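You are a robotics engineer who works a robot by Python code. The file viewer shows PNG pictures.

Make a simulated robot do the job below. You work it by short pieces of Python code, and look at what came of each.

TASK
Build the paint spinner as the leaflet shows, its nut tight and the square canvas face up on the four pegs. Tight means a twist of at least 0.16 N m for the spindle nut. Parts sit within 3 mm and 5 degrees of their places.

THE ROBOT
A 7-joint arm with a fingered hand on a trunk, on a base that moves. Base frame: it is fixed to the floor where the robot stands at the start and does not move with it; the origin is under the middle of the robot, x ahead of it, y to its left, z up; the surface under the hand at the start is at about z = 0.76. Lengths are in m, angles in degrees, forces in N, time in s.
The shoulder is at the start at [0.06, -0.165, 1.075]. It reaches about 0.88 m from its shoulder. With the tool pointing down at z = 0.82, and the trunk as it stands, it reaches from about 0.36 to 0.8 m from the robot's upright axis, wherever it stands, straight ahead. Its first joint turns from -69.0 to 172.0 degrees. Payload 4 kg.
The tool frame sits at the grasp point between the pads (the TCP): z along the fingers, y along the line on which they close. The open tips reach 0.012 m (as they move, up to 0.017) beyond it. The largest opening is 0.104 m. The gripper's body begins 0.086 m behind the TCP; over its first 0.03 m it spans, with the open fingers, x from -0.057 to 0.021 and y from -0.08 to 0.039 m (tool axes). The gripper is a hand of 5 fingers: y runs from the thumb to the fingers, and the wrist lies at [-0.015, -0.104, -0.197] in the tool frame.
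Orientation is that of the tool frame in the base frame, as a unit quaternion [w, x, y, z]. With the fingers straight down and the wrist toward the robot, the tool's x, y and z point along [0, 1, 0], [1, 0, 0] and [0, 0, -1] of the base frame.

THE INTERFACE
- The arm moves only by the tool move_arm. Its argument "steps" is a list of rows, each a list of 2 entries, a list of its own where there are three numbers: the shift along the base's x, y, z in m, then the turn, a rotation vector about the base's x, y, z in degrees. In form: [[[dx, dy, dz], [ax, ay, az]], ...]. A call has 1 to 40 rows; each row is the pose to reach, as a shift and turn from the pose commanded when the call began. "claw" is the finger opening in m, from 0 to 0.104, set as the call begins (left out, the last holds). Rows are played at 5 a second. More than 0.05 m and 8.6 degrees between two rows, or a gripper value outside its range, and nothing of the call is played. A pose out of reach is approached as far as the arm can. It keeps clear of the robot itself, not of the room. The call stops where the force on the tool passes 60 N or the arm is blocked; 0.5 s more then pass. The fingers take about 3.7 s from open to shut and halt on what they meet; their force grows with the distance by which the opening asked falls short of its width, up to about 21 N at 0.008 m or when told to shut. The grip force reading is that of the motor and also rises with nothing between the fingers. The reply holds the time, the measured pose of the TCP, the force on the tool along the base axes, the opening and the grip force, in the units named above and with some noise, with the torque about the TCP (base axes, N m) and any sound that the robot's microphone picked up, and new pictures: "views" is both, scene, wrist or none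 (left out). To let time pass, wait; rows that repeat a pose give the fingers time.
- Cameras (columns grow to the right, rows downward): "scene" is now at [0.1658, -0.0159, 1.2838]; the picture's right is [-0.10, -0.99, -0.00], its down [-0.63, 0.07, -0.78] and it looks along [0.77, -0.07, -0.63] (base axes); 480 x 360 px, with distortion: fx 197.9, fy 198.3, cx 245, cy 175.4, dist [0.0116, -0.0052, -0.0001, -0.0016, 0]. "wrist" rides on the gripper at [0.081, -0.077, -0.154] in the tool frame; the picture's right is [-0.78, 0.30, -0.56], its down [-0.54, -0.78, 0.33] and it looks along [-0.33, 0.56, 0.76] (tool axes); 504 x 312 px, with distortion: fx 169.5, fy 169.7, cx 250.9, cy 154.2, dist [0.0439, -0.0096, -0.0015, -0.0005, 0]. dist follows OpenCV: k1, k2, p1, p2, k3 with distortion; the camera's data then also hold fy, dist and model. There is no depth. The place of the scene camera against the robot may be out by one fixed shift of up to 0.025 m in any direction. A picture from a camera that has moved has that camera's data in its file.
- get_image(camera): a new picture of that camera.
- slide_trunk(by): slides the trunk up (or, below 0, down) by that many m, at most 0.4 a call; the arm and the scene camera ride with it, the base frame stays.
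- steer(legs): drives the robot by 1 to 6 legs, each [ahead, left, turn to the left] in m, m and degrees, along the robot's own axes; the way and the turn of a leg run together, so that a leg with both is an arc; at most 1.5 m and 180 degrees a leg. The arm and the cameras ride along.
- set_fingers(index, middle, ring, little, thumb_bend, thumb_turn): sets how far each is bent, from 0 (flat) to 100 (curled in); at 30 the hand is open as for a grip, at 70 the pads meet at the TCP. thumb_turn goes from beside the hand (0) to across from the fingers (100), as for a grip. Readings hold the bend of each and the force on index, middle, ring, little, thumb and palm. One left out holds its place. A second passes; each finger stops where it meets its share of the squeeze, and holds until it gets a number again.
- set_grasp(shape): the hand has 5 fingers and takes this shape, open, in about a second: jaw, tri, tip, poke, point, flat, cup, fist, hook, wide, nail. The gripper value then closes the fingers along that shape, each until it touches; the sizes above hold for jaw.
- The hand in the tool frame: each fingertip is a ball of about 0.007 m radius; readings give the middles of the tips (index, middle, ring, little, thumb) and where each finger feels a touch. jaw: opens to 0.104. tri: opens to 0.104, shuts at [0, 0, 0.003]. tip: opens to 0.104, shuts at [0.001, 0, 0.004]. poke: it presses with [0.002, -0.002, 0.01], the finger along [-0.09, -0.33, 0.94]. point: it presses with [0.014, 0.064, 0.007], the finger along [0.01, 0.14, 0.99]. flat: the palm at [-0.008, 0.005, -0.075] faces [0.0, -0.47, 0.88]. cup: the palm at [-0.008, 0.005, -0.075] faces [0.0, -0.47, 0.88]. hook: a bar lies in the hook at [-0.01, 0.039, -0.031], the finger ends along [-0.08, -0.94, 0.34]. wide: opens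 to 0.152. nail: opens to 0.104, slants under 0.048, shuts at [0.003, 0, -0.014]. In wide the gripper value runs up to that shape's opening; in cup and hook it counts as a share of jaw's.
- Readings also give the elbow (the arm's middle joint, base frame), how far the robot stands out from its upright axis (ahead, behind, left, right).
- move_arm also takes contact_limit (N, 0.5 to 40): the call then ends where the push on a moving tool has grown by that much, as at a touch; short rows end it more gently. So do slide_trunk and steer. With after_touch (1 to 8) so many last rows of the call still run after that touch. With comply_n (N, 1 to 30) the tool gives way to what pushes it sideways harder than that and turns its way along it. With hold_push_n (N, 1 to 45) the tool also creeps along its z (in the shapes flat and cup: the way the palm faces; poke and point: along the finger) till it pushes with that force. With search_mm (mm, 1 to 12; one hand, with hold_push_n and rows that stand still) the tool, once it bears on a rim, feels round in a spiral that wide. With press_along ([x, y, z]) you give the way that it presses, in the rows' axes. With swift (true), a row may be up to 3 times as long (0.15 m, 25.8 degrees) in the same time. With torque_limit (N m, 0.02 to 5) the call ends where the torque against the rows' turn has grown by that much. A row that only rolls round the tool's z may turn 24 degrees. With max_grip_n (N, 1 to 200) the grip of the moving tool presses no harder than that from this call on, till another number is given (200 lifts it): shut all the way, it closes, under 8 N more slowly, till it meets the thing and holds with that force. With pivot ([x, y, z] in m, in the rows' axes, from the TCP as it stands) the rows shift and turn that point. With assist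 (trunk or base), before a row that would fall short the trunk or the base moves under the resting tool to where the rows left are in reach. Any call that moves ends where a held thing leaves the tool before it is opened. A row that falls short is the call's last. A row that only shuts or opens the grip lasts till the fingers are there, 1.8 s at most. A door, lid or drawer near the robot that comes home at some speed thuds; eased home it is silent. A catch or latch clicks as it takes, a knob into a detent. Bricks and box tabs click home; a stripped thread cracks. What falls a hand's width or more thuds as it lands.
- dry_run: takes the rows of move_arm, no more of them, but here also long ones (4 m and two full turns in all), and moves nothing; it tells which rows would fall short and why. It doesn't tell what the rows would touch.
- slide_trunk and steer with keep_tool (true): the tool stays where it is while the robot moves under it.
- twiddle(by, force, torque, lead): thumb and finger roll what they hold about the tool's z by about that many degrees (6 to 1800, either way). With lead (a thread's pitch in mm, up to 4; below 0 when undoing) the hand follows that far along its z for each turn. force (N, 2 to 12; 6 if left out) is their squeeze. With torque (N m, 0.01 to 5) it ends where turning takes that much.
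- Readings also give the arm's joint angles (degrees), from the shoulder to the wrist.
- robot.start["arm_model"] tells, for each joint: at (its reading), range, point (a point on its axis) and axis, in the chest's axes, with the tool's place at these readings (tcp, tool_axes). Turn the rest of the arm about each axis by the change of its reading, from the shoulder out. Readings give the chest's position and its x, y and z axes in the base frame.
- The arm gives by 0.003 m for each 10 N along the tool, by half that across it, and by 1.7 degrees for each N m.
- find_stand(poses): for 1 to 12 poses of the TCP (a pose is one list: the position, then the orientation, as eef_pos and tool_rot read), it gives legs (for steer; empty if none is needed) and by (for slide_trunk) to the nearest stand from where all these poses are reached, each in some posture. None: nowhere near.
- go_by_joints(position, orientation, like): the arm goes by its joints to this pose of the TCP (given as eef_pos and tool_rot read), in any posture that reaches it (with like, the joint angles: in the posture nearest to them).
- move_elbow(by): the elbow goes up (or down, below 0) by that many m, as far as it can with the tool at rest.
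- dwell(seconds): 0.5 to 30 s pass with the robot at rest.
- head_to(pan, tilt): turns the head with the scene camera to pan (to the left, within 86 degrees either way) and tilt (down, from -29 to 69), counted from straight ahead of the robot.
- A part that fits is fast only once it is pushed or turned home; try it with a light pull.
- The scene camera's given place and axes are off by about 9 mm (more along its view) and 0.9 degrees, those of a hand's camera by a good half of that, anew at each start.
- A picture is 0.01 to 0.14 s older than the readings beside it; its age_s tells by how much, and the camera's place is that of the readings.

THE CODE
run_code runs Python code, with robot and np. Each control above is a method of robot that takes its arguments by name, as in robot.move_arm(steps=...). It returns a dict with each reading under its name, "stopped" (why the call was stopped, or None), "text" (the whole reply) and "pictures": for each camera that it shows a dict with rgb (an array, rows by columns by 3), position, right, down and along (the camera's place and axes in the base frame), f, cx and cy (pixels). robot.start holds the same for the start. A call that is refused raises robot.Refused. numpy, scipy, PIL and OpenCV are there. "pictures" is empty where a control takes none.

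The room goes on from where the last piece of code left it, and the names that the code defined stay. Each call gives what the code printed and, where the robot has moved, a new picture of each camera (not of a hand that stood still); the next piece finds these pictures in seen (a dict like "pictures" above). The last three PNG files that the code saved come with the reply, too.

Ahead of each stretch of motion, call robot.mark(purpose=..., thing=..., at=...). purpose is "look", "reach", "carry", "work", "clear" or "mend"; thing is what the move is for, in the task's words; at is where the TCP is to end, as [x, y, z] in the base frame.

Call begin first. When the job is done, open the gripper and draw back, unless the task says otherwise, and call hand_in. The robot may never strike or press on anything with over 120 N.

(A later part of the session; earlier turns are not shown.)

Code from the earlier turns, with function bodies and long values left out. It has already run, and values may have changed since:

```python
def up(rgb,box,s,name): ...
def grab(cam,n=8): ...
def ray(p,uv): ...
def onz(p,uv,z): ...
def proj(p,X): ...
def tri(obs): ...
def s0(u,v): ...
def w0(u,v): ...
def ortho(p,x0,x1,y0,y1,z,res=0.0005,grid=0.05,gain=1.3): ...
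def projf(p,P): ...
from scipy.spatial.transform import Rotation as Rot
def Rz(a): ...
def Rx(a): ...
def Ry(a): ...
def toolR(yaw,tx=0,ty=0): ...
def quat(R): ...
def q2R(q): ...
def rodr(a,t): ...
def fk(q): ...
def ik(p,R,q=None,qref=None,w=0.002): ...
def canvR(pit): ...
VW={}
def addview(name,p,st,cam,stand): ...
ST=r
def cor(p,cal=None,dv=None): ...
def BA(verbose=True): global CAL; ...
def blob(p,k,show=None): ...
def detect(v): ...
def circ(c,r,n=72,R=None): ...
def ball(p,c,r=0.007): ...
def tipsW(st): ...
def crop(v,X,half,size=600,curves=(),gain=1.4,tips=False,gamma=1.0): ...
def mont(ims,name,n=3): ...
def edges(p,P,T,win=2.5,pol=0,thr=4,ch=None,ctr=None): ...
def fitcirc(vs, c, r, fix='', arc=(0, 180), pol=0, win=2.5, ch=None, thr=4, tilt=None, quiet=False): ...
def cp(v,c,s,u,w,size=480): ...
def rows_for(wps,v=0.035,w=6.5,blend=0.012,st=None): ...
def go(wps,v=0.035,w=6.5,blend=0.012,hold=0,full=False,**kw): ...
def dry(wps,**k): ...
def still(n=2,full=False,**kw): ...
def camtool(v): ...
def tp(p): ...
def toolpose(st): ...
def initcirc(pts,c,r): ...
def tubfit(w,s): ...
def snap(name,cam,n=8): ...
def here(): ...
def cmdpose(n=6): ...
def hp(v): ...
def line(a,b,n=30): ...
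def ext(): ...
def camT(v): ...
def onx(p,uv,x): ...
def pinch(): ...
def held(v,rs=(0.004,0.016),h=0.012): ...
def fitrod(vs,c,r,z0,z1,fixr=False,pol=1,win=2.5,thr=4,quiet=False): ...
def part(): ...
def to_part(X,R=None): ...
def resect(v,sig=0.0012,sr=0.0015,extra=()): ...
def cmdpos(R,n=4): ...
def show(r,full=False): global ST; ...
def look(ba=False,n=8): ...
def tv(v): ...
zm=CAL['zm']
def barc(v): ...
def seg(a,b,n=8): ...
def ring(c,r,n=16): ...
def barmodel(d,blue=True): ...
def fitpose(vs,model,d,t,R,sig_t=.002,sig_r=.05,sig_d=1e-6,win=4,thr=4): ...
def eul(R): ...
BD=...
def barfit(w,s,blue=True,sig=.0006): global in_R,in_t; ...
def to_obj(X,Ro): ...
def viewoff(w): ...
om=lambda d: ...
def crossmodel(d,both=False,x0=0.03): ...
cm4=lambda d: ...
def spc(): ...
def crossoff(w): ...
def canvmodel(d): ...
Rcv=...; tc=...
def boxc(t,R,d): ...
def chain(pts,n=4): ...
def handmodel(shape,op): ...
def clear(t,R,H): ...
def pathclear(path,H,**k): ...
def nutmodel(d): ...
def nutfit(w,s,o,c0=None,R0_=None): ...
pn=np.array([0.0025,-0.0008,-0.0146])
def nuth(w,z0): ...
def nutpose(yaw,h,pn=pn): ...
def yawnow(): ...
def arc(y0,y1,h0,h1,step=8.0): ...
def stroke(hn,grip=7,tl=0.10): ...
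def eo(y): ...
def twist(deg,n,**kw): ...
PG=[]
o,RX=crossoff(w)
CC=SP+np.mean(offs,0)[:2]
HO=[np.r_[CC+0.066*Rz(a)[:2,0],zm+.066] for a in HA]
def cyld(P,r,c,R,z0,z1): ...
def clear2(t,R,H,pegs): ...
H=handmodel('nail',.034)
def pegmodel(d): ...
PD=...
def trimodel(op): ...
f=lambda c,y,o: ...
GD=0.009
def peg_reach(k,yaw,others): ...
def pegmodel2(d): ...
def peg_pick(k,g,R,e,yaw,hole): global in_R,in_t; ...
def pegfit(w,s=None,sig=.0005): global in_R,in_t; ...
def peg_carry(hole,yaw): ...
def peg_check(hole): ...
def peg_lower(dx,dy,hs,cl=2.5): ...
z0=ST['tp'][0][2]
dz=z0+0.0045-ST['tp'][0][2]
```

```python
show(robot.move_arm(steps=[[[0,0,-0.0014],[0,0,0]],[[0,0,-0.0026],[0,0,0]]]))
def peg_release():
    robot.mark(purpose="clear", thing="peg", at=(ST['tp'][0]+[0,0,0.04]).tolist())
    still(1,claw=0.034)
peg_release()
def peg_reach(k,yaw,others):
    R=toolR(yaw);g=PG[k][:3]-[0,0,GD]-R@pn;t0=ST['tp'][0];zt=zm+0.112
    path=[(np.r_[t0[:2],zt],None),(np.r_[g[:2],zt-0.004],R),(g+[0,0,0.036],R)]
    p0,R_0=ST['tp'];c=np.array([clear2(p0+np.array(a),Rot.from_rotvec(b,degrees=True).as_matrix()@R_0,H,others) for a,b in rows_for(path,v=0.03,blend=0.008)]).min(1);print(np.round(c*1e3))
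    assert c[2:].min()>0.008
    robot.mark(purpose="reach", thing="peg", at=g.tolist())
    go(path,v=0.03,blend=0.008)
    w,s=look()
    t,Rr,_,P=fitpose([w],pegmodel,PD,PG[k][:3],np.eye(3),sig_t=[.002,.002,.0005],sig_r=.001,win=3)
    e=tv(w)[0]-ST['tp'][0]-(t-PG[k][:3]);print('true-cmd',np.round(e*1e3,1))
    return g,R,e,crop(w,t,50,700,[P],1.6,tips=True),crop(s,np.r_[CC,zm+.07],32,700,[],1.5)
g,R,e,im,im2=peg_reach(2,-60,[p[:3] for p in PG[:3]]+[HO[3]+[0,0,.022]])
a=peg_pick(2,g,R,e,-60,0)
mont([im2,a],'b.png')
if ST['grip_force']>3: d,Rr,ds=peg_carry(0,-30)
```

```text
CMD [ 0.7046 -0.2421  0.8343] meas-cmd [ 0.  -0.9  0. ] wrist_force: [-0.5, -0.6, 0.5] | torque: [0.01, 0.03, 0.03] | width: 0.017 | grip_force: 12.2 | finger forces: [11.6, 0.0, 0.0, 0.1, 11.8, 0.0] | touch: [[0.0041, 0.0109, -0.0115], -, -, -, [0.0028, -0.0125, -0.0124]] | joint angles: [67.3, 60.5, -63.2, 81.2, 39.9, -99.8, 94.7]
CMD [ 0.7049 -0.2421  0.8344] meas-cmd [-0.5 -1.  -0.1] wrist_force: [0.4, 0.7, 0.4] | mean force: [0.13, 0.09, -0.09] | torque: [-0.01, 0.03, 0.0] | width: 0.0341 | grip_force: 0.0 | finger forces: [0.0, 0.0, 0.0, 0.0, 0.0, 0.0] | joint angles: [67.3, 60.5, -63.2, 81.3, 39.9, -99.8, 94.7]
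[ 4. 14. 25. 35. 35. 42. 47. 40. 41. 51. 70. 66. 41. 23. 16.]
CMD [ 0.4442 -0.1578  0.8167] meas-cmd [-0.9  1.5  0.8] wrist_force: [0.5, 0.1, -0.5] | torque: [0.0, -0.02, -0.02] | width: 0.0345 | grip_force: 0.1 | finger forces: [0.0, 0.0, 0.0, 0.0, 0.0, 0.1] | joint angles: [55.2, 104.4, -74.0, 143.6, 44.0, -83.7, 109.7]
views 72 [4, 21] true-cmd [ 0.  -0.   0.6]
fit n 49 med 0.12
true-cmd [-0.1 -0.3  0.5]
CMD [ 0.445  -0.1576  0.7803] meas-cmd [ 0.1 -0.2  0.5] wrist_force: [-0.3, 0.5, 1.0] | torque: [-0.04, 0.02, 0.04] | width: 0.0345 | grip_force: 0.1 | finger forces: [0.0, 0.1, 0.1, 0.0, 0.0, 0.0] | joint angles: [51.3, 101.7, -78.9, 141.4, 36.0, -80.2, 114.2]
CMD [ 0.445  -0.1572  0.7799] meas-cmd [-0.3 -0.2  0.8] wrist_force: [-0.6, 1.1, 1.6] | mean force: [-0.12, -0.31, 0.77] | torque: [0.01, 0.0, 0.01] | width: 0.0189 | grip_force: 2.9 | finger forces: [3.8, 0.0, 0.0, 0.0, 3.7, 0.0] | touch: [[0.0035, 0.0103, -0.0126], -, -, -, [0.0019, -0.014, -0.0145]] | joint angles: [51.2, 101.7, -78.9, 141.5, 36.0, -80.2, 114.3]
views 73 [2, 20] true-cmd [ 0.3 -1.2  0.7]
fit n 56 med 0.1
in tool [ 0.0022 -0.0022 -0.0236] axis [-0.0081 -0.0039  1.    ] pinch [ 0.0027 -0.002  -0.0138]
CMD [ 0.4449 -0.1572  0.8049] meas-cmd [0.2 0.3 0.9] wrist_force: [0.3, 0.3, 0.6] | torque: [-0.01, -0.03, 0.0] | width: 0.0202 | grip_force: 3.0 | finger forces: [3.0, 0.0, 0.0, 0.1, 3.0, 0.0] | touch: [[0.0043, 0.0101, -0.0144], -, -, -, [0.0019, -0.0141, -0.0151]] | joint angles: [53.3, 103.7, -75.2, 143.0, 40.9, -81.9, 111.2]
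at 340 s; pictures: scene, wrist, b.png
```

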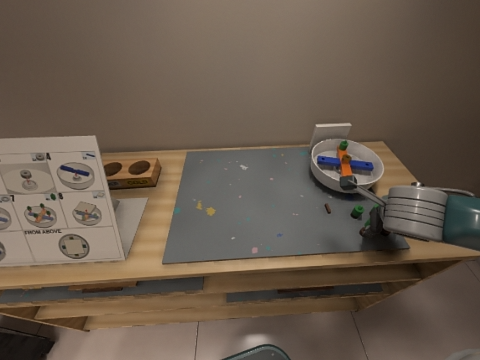

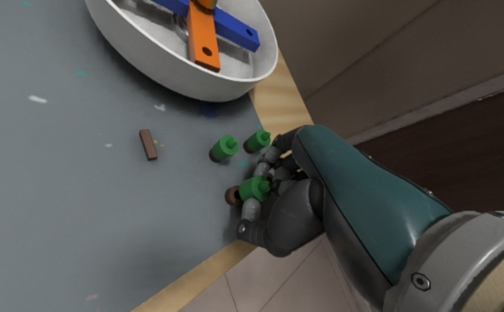

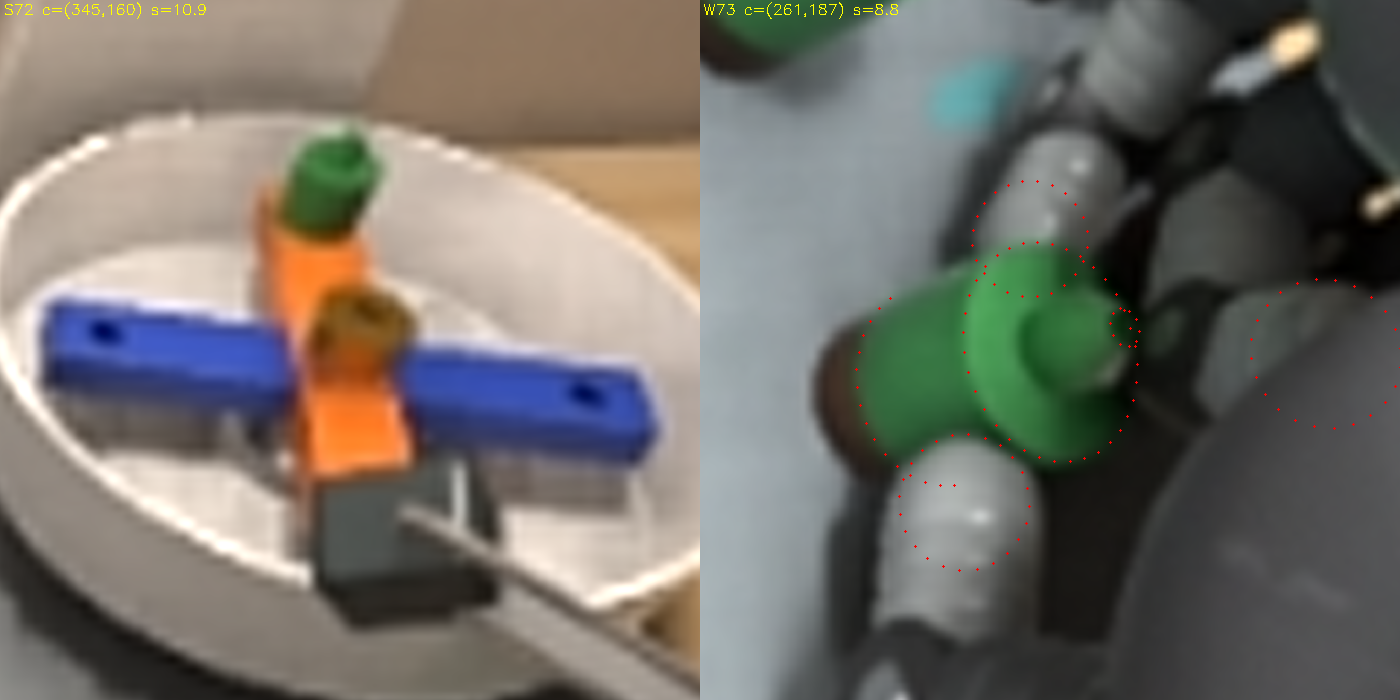

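```python
def peg_check(hole):
    global RX
    w,s=look();t,Rr,P=pegfit(w)
    _,Rs_,_,_=fitpose([w,s],cm4,BD,np.r_[CC,zm+.066],Rz(eul(RX)[0]),sig_t=[.002,.002,.0006],sig_r=[.02,.02,.03]);RX=Rs_
    tb,Rc,_,Pb=fitpose([w],cm4,BD,np.r_[CC,zm+.066],RX,sig_t=[.002,.002,.0006],sig_r=[.003,.003,.005])
    h=tb+Rc@Rz(90*hole)@[.066,0,0];tip=t-0.034*Rr[:,2]
    print('cross',tb-np.r_[CC,zm+.066],eul(Rc),'stem tip - hole',np.round((tip-h)*1e3,1),'shoulder',np.round((t-h)*1e3,1))
    cs=[P,circ(h,.005,16),circ(tip,.005,16)]
    mont([crop(w,t,70,700,cs+[Pb],1.5),crop(s,t,18,700,cs,1.6)],'a.png')
    return tip-h,Rr,t-h
d,Rr,ds=peg_carry(0,-30)
```

```text
CMD [ 0.681  -0.1573  0.8558] meas-cmd [ 0.4  0.2 -0.5] wrist_force: [-0.7, -0.2, -1.1] | torque: [-0.02, -0.02, 0.01] | width: 0.0192 | grip_force: 3.3 | finger forces: [3.6, 0.0, 0.0, 0.1, 3.6, 0.0] | touch: [[0.004, 0.01, -0.0144], -, -, -, [0.0018, -0.0144, -0.0151]] | joint angles: [63.0, 74.1, -60.4, 104.7, 51.8, -76.1, 60.8]
views 74 [5, 21] true-cmd [ 0.9 -0.  -0.7]
fit n 60 med 0.13
peg [ 0.6809 -0.1539  0.8785] axis [-0.0135 -0.0084  0.9999] in tool [ 0.0024 -0.0027 -0.0235]
fit n 246 med 0.15
fit n 105 med 0.12
cross [-0.0009  0.0008 -0.0007] [62.2   0.09  1.08] stem tip - hole [ 1.7 -0.7 10. ] shoulder [ 1.2 -1.  44. ]
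at 344 s; pictures: scene, wrist, a.png
```

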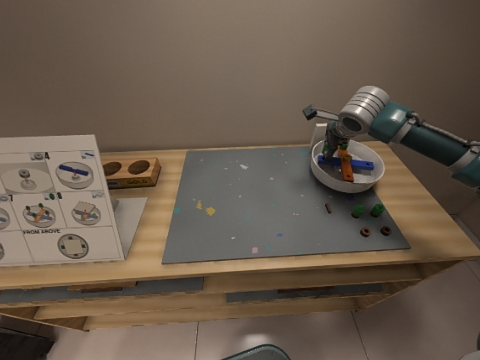

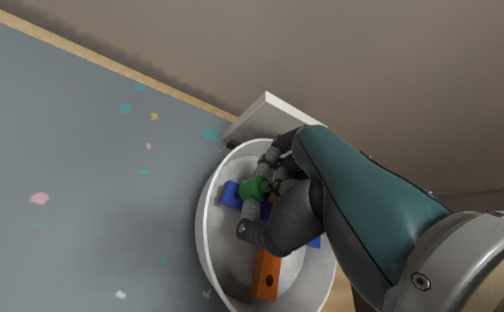

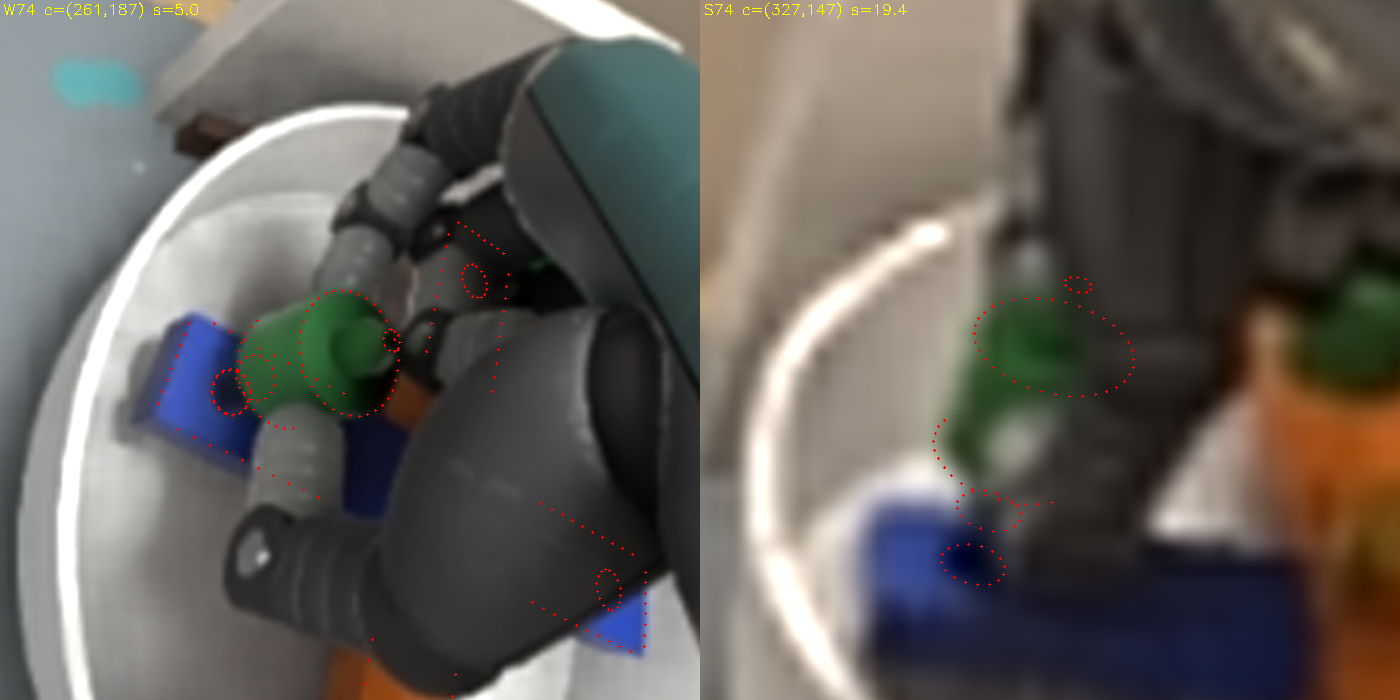

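```python
def peg_lower(d,ds,cl=2.0):
    dx,dy=(d[:2]+ds[:2])/2;hs=ds[2];free=hs-0.034-0.002;end=hs-0.022+0.0006
    zs=np.r_[free*np.array([.3,.7,1]),np.linspace(free,end,8)[1:]];fr=np.minimum(1,np.arange(1,len(zs)+1)/2)
    show(robot.move_arm(steps=[[[-dx*a,-dy*a,-z],[0,0,0]] for a,z in zip(fr,zs)],contact_limit=cl))
peg_lower(d,ds)
d,Rr,ds=peg_check(0)
```

```text
CMD [ 0.6795 -0.1565  0.8331] meas-cmd [0.2 0.3 0.3] wrist_force: [0.4, 0.7, -0.9] | torque: [-0.01, 0.04, -0.01] | width: 0.0192 | grip_force: 2.7 | finger forces: [3.6, 0.0, 0.0, 0.0, 3.6, 0.1] | touch: [[0.0036, 0.0101, -0.0144], -, -, -, [0.0015, -0.0138, -0.0147]] | joint angles: [60.6, 74.3, -61.3, 104.8, 50.0, -73.6, 62.5]
views 75 [5, 20] true-cmd [ 0.8 -0.2  0.1]
fit n 58 med 0.13
peg [ 0.6792 -0.1533  0.8567] axis [-0.0133  0.009   0.9999] in tool [ 0.0023 -0.0027 -0.0235]
fit n 245 med 0.16
fit n 103 med 0.13
cross [-0.0009  0.0008 -0.0002] [62.45  0.12  0.15] stem tip - hole [  0.2  -0.8 -12.4] shoulder [-0.3 -0.5 21.6]
at 346 s; pictures: scene, wrist, a.png
```

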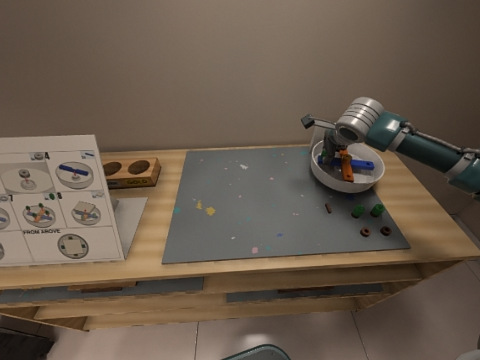

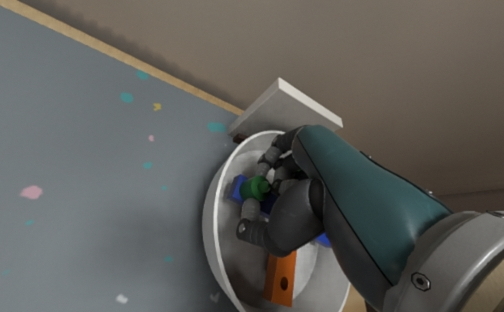

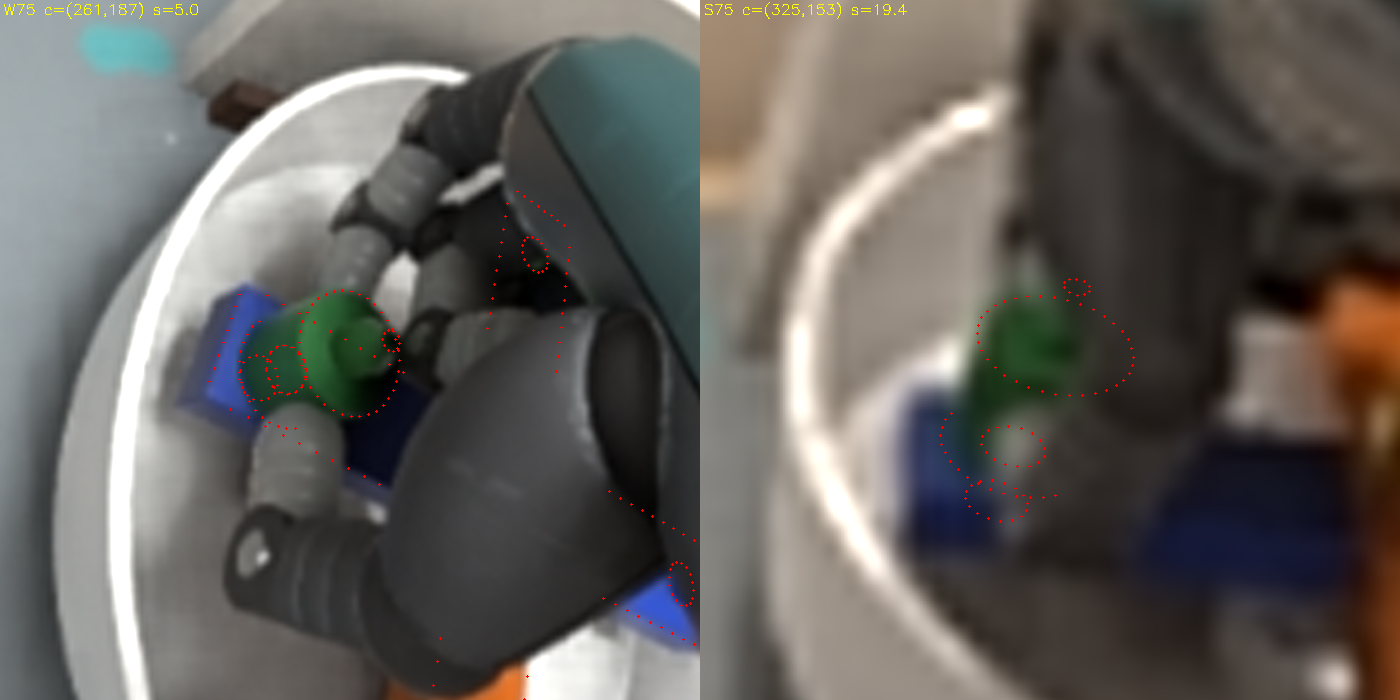

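```python
peg_release()
placed=[HO[j]+[0,0,.022] for j in(3,0)]
GD=0.0082
g,R,e,im,im2=peg_reach(1,-50,[p[:3] for p in PG[:2]]+placed)
a=peg_pick(1,g,R,e,-50,2)
mont([im2,a],'b.png')
if ST['grip_force']>2: d,Rr,ds=peg_carry(2,-35)
```

```text
CMD [ 0.6796 -0.1562  0.8332] meas-cmd [0.1 0.  0.5] wrist_force: [-0.1, 0.2, -0.6] | mean force: [-0.02, -0.05, 0.11] | torque: [0.01, -0.02, 0.0] | width: 0.034 | grip_force: 0.0 | finger forces: [0.0, 0.1, 0.0, 0.0, 0.0, 0.1] | joint angles: [60.6, 74.3, -61.3, 104.8, 50.0, -73.6, 62.5]
[ 3. 12. 24. 30. 37. 42. 40. 42. 43. 51. 37. 24. 17.]
CMD [ 0.4875 -0.2234  0.8172] meas-cmd [ 0.3 -0.2 -0.5] wrist_force: [-0.2, -0.9, -0.2] | torque: [0.0, -0.01, 0.0] | width: 0.034 | grip_force: 0.1 | finger forces: [0.1, 0.0, 0.0, 0.0, 0.1, 0.1] | joint angles: [55.5, 107.5, -73.9, 129.8, 46.5, -65.1, 89.8]
views 76 [2, 21] true-cmd [ 0.6 -0.2 -0.1]
fit n 47 med 0.06
true-cmd [ 0.5 -0.4 -0.2]
CMD [ 0.4867 -0.2231  0.7816] meas-cmd [ 0.5  0.7 -0.1] wrist_force: [0.3, 0.4, 0.3] | torque: [-0.01, -0.02, -0.01] | width: 0.034 | grip_force: 0.0 | finger forces: [0.0, 0.1, 0.0, 0.0, 0.0, 0.1] | joint angles: [53.0, 104.6, -77.8, 128.0, 41.0, -63.0, 94.5]
CMD [ 0.4867 -0.2228  0.7815] meas-cmd [0.2 0.3 0.3] wrist_force: [-0.1, -0.6, 0.4] | mean force: [-0.12, -0.04, -0.03] | torque: [-0.03, -0.02, -0.02] | width: 0.018 | grip_force: 6.0 | finger forces: [6.1, 0.0, 0.0, 0.0, 6.0, 0.0] | touch: [[0.0022, 0.0112, -0.012], -, -, -, [0.0029, -0.0113, -0.0151]] | joint angles: [53.0, 104.7, -77.8, 128.1, 41.0, -62.9, 94.5]
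views 77 [0, 22] true-cmd [0.2 0.3 0.3]
fit n 56 med 0.12
in tool [ 0.0024 -0.0012 -0.0222] axis [ 0.0068 -0.007   1.    ] pinch [ 0.0019 -0.0007 -0.014 ]
CMD [ 0.4871 -0.223   0.8067] meas-cmd [-0.4 -0.4  0.2] wrist_force: [-0.7, 0.3, -0.3] | torque: [-0.01, -0.01, 0.05] | width: 0.0176 | grip_force: 6.5 | finger forces: [6.3, 0.0, 0.0, 0.0, 6.1, 0.0] | touch: [[0.0017, 0.0112, -0.0119], -, -, -, [0.0029, -0.0123, -0.0149]] | joint angles: [54.2, 106.7, -74.5, 129.2, 45.3, -64.5, 91.1]
CMD [ 0.6188 -0.2731  0.8572] meas-cmd [ 0.5 -0.6  0.7] wrist_force: [0.6, 0.1, 0.3] | torque: [-0.01, -0.01, 0.04] | width: 0.0176 | grip_force: 6.0 | finger forces: [6.2, 0.1, 0.0, 0.1, 6.2, 0.1] | touch: [[0.002, 0.0107, -0.0126], -, -, -, [0.003, -0.0122, -0.0153]] | joint angles: [56.2, 90.9, -59.1, 102.3, 59.9, -62.6, 54.6]
views 78 [0, 21] true-cmd [ 0.5 -0.6  0.7]
fit n 65 med 0.17
peg [ 0.6196 -0.2709  0.8798] axis [ 0.0038 -0.0015  1.    ] in tool [ 0.0025 -0.0012 -0.0219]
fit n 264 med 0.22
fit n 138 med 0.19
cross [-0.0012  0.001   0.0006] [62.48 -0.09  0.97] stem tip - hole [ 1.4 -1.2 10. ] shoulder [ 1.5 -1.3 44. ]
at 358 s; pictures: scene, wrist, b.png, a.png
```

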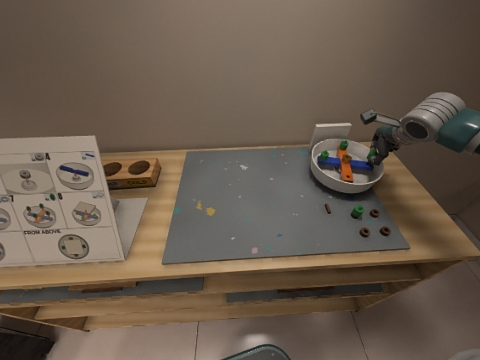

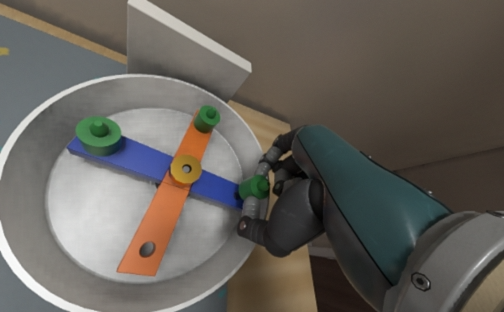

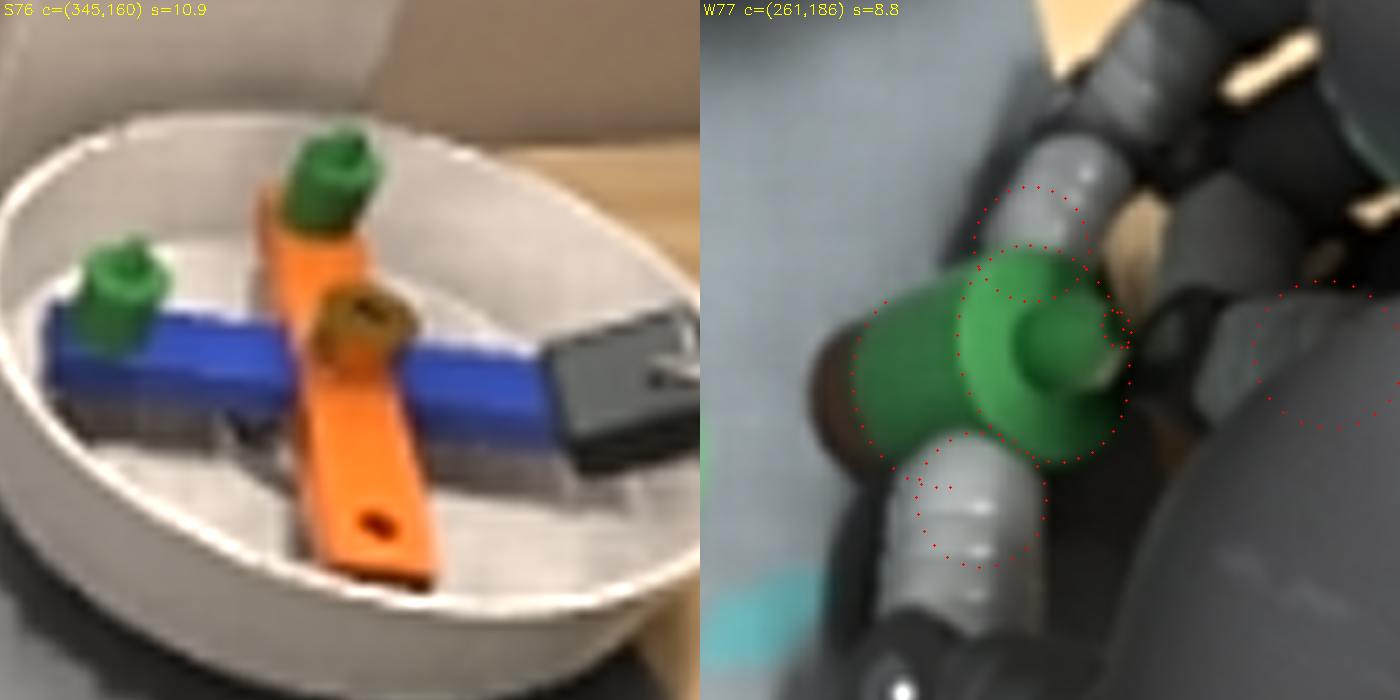

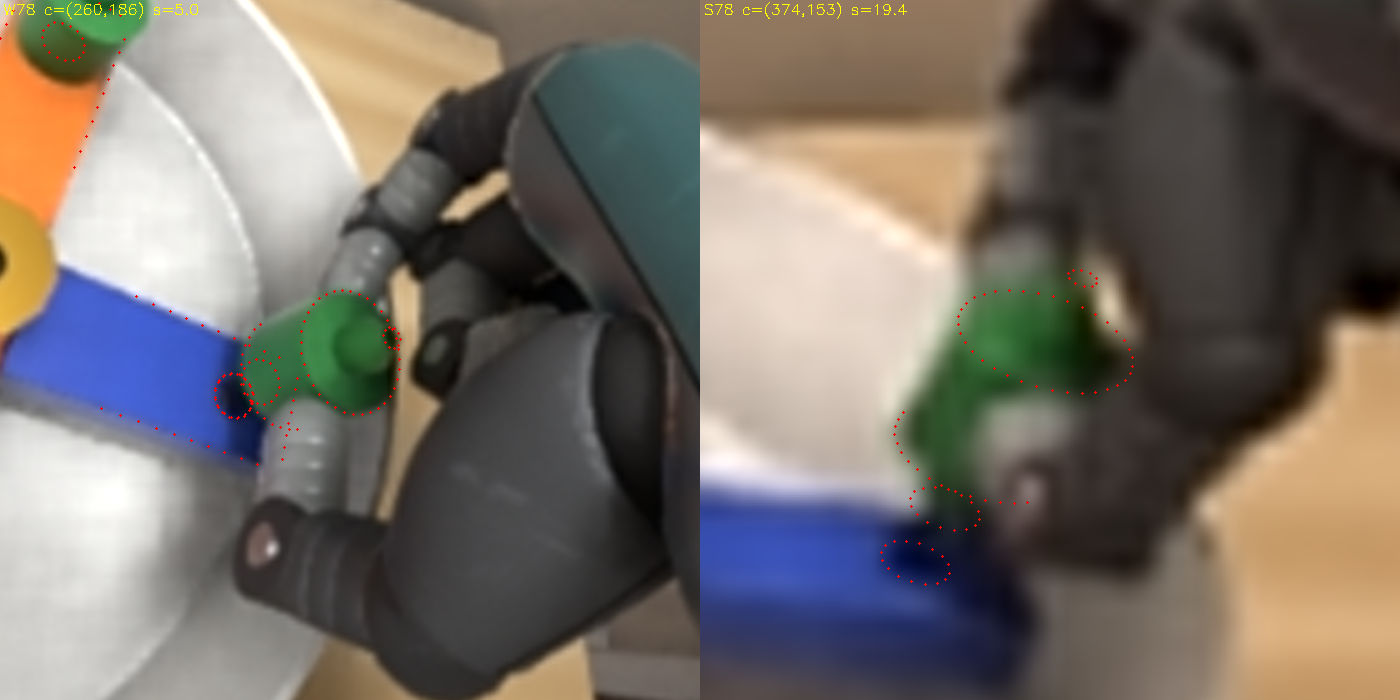

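```python
peg_lower(d*0.9,np.r_[ds[:2]*0.9,ds[2]])
d,Rr,ds=peg_check(2)
f=lambda c,y,o:np.round(clear2(c-toolR(y)@pn,toolR(y),H,o)*1e3).astype(int).tolist()
print([(y,f(HO[1]+[0,0,.014],y,[HO[j]+[0,0,.022] for j in(0,2,3)])) for y in(-85,-95,-105,45,55)])
for y in(-95,-105): print(y,robot.dry_run(steps=rows_for([(PG[0][:3]+[0,0,.03],toolR(-80)),(HO[1]+[0,0,.05],toolR(y)),(HO[1],toolR(y))]))['text'][:200].split('\n')[0])
```

```text
CMD [ 0.6175 -0.2721  0.8345] meas-cmd [-0.5 -0.5  0.1] wrist_force: [-0.3, -0.4, -0.1] | torque: [0.01, -0.02, 0.01] | width: 0.0176 | grip_force: 6.2 | finger forces: [6.3, 0.1, 0.0, 0.0, 6.3, 0.1] | touch: [[0.0023, 0.0108, -0.0117], -, -, -, [0.0029, -0.0121, -0.0147]] | joint angles: [54.0, 90.9, -60.9, 102.5, 57.9, -59.4, 57.0]
views 79 [0, 21] true-cmd [-0.5 -0.5  0.1]
fit n 64 med 0.13
peg [ 0.6175 -0.2701  0.8564] axis [-0.0065  0.0001  1.    ] in tool [ 0.0023 -0.001  -0.0219]
fit n 232 med 0.24
fit n 112 med 0.22
cross [-0.0013  0.0016  0.0005] [62.64 -1.43  0.76] stem tip - hole [ -0.4  -0.9 -11.9] shoulder [-0.7 -0.9 22.1]
[(-85, [6, 153, 35, 28]), (-95, [9, 160, 40, 33]), (-105, [12, 164, 45, 39]), (45, [11, 119, 22, 38]), (55, [15, 118, 24, 39])]
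-95 every row is in reach
-105 every row is in reach
at 361 s; pictures: scene, wrist, a.png
```

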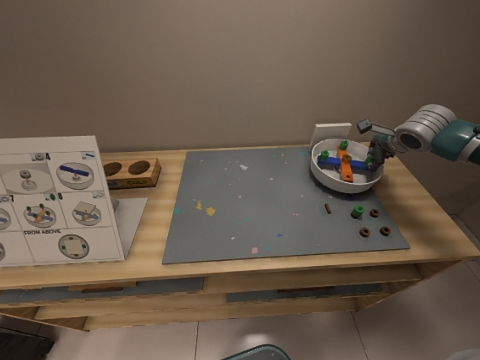

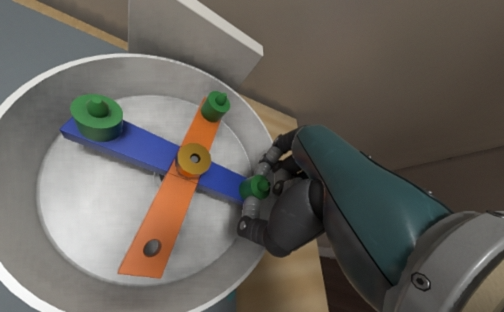

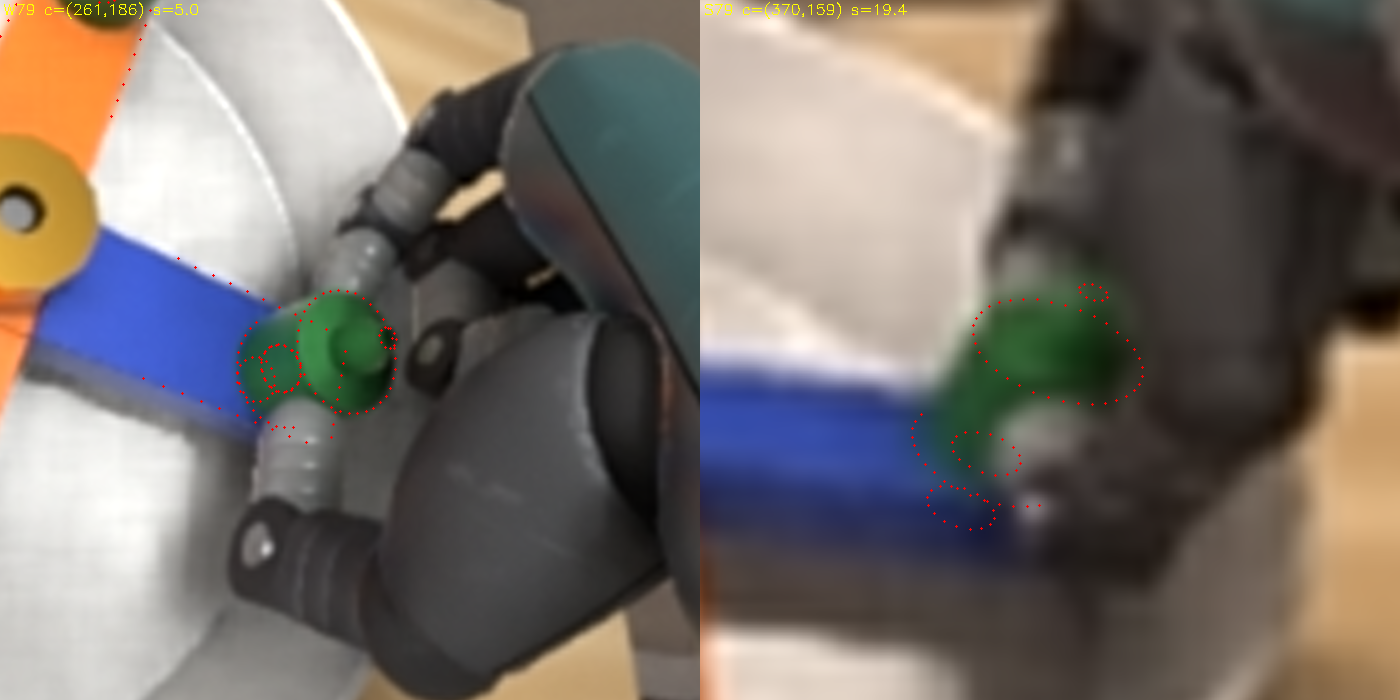

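```python
peg_release()
placed=[HO[j]+[0,0,.022] for j in(3,0,2)]
g,R,e,im,im2=peg_reach(0,-75,[PG[0][:3]]+placed)
a=peg_pick(0,g,R,e,-75,1)
mont([im2,a],'b.png')
HO[1]=HO[1]+[-0.0012,0.0012,0]
if ST['grip_force']>2: d,Rr,ds=peg_carry(1,-100)
```

```text
CMD [ 0.6168 -0.2723  0.8345] meas-cmd [ 0.5  0.1 -0.1] wrist_force: [-0.3, 0.5, -0.4] | mean force: [-0.05, -0.04, 0.29] | torque: [0.0, -0.03, 0.03] | width: 0.0343 | grip_force: 0.0 | finger forces: [0.1, 0.0, 0.1, 0.0, 0.0, 0.0] | joint angles: [54.0, 90.9, -60.8, 102.5, 57.9, -59.5, 57.1]
[ 4. 14. 21. 21. 33. 40. 41. 43. 49. 35. 24. 17.]
CMD [ 0.4984 -0.1687  0.8171] meas-cmd [ 0.6 -0.3  0.1] wrist_force: [-0.5, -0.3, 0.6] | torque: [0.0, 0.0, 0.02] | width: 0.0333 | grip_force: 0.1 | finger forces: [0.0, 0.0, 0.0, 0.1, 0.0, 0.1] | joint angles: [49.3, 90.2, -61.0, 131.8, 49.1, -98.9, 116.9]
views 80 [3, 19] true-cmd [-0.  -1.4  0.8]
fit n 43 med 0.12
true-cmd [ 0.  -1.5  0.7]
CMD [ 0.498  -0.1676  0.7806] meas-cmd [-0.3  0.6  0.6] wrist_force: [1.0, 0.0, -0.2] | torque: [-0.02, -0.01, 0.0] | width: 0.0333 | grip_force: 0.1 | finger forces: [0.0, 0.2, 0.0, 0.0, 0.0, 0.0] | joint angles: [45.5, 88.4, -64.1, 130.1, 44.8, -95.2, 120.6]
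CMD [ 0.4983 -0.1674  0.7808] meas-cmd [-0.7  0.7  0.5] wrist_force: [0.0, -1.1, 0.7] | mean force: [0.08, -0.32, 0.15] | torque: [0.01, 0.0, -0.02] | width: 0.0178 | grip_force: 6.4 | finger forces: [6.7, 0.1, 0.0, 0.1, 6.4, 0.1] | touch: [[0.0019, 0.0114, -0.0111], -, -, -, [0.0027, -0.0116, -0.0156]] | joint angles: [45.5, 88.4, -64.1, 130.1, 44.8, -95.2, 120.6]
views 81 [2, 21] true-cmd [ 0.1 -0.8  0.1]
fit n 49 med 0.15
in tool [ 0.0021 -0.0007 -0.023 ] axis [-0.001  -0.0157  0.9999] pinch [ 0.0022 -0.0008 -0.0138]
CMD [ 0.4982 -0.1678  0.8056] meas-cmd [ 0.6 -0.2  0.2] wrist_force: [0.1, -0.4, 0.6] | torque: [0.04, 0.0, 0.01] | width: 0.0177 | grip_force: 5.6 | finger forces: [6.4, 0.1, 0.0, 0.0, 6.4, 0.1] | touch: [[0.0024, 0.0109, -0.0116], -, -, -, [0.0031, -0.0122, -0.0156]] | joint angles: [47.6, 89.7, -61.4, 131.3, 48.1, -97.6, 118.4]
CMD [ 0.5878 -0.1811  0.8564] meas-cmd [-0.8 -0.6 -0.5] wrist_force: [0.0, 0.7, 0.4] | torque: [0.0, -0.03, 0.02] | width: 0.0175 | grip_force: 6.0 | finger forces: [6.4, 0.0, 0.0, 0.0, 6.5, 0.0] | touch: [[0.002, 0.0113, -0.0113], -, -, -, [0.0032, -0.0119, -0.0149]] | joint angles: [95.7, 70.8, -100.3, 107.0, 62.7, -111.8, 131.8]
views 82 [1, 22] true-cmd [-0.7 -1.3 -0.5]
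fit n 66 med 0.13
peg [ 0.5895 -0.1816  0.8786] axis [0.001  0.0301 0.9995] in tool [ 0.0022 -0.0008 -0.0228]
fit n 245 med 0.23
fit n 115 med 0.14
cross [-0.0006  0.0006 -0.0001] [62.26 -0.13  0.84] stem tip - hole [-1.4 -1.9  8.4] shoulder [-1.3 -0.9 42.3]
at 373 s; pictures: scene, wrist, b.png, a.png
```

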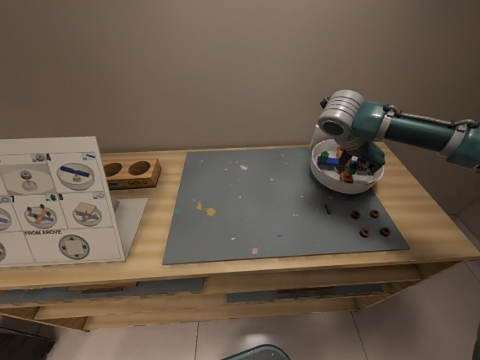

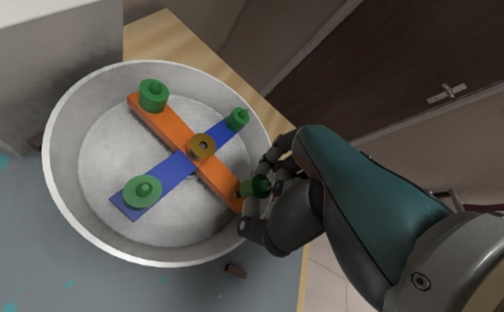

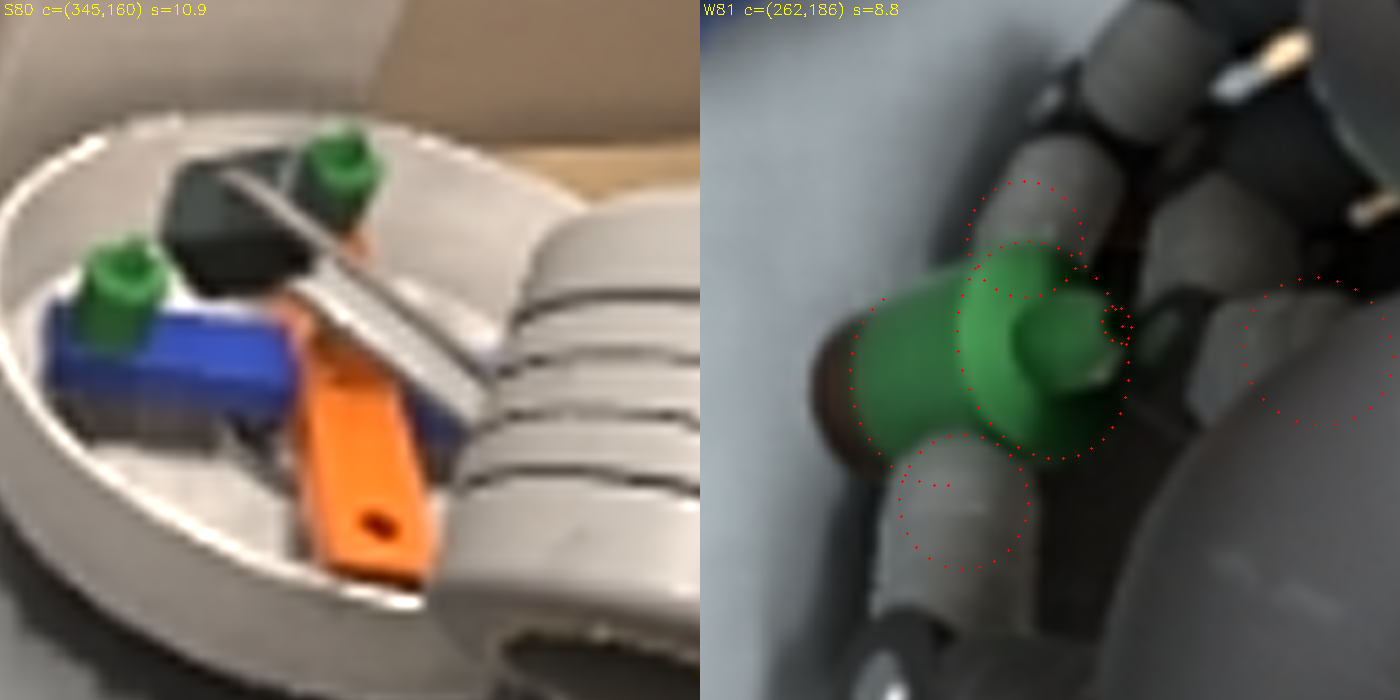

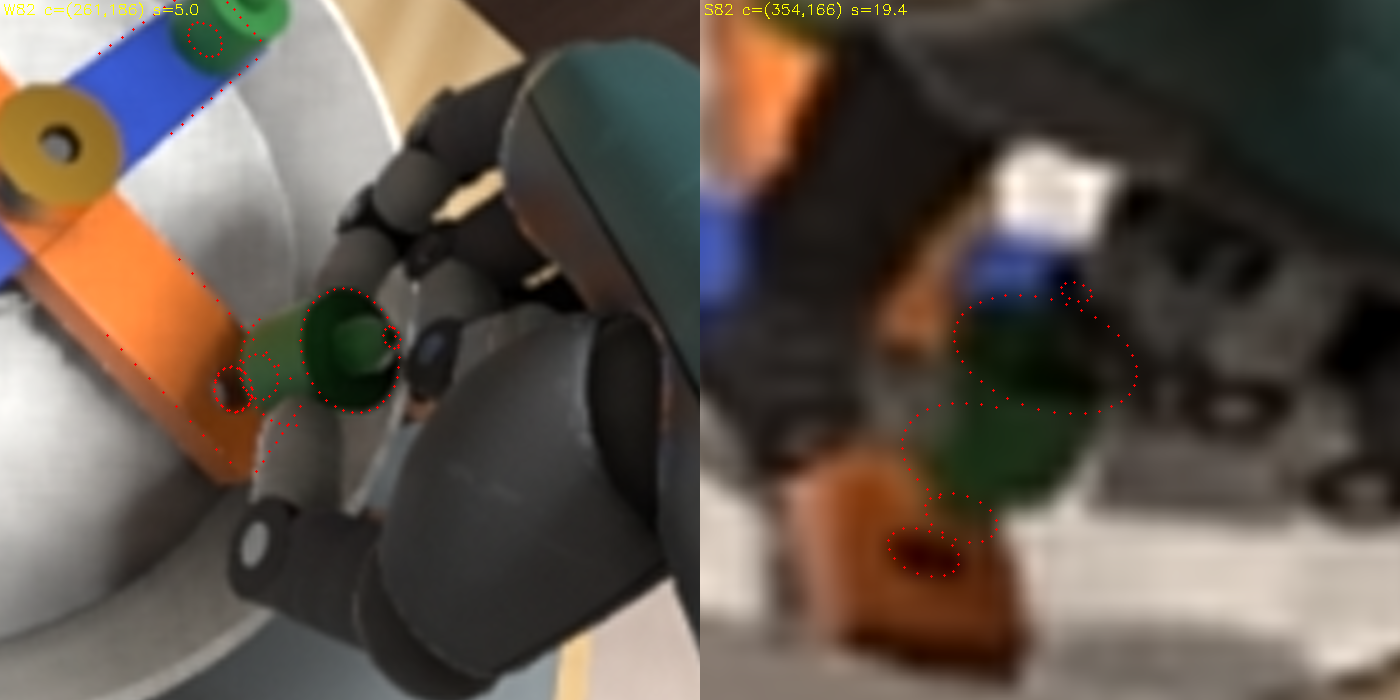

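```python
peg_lower(d*0.9,np.r_[ds[:2]*0.9,ds[2]+0.0005])
d,Rr,ds=peg_check(1)
mont([crop('W68',(180,170),80,700,[],1.3),crop('W69',(185,160),80,700,[],1.3),crop('W55',(175,90),80,700,[],1.4),crop('S11',(87,212),22,700,[],1.5)],'b.png',2)
print([(v,round((VW[v]['position']-tc)@Rcv[:,2],3)) for v in VW if v[0]=='W' and (VW[v]['position']-tc)@Rcv[:,2]<0.05])
```

```text
CMD [ 0.5891 -0.1798  0.8435] meas-cmd [1.3 0.4 0. ] wrist_force: [0.2, 0.4, -0.4] | torque: [-0.01, 0.01, -0.01] | width: 0.0179 | grip_force: 6.0 | finger forces: [7.8, 0.1, 0.1, 0.1, 7.9, 0.0] | touch: [[0.0015, 0.0118, -0.0111], -, -, -, [0.0031, -0.0133, -0.0147]] | joint angles: [94.0, 70.2, -100.4, 106.5, 62.1, -110.4, 132.7] | stopped in row 8: the force on the tool changed by as much as was asked; the commanded pose now lies on the row's line, as far along as the tool got
views 83 [1, 20] true-cmd [ 0.6 -0.9  0.5]
fit n 62 med 0.09
peg [ 0.5921 -0.1799  0.8666] axis [-0.0008  0.0285  0.9996] in tool [ 0.0022 -0.0008 -0.0227]
fit n 210 med 0.27
fit n 100 med 0.15
cross [-0.0003  0.0003  0.0002] [61.9   0.05  0.04] stem tip - hole [ 0.9 -0.2 -3. ] shoulder [ 0.8  0.8 31. ]
[('W68', np.float64(0.004)), ('W69', np.float64(0.006)), ('W70', np.float64(0.006)), ('W71', np.float64(0.007))]
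at 376 s; pictures: scene, wrist, a.png, b.png
```

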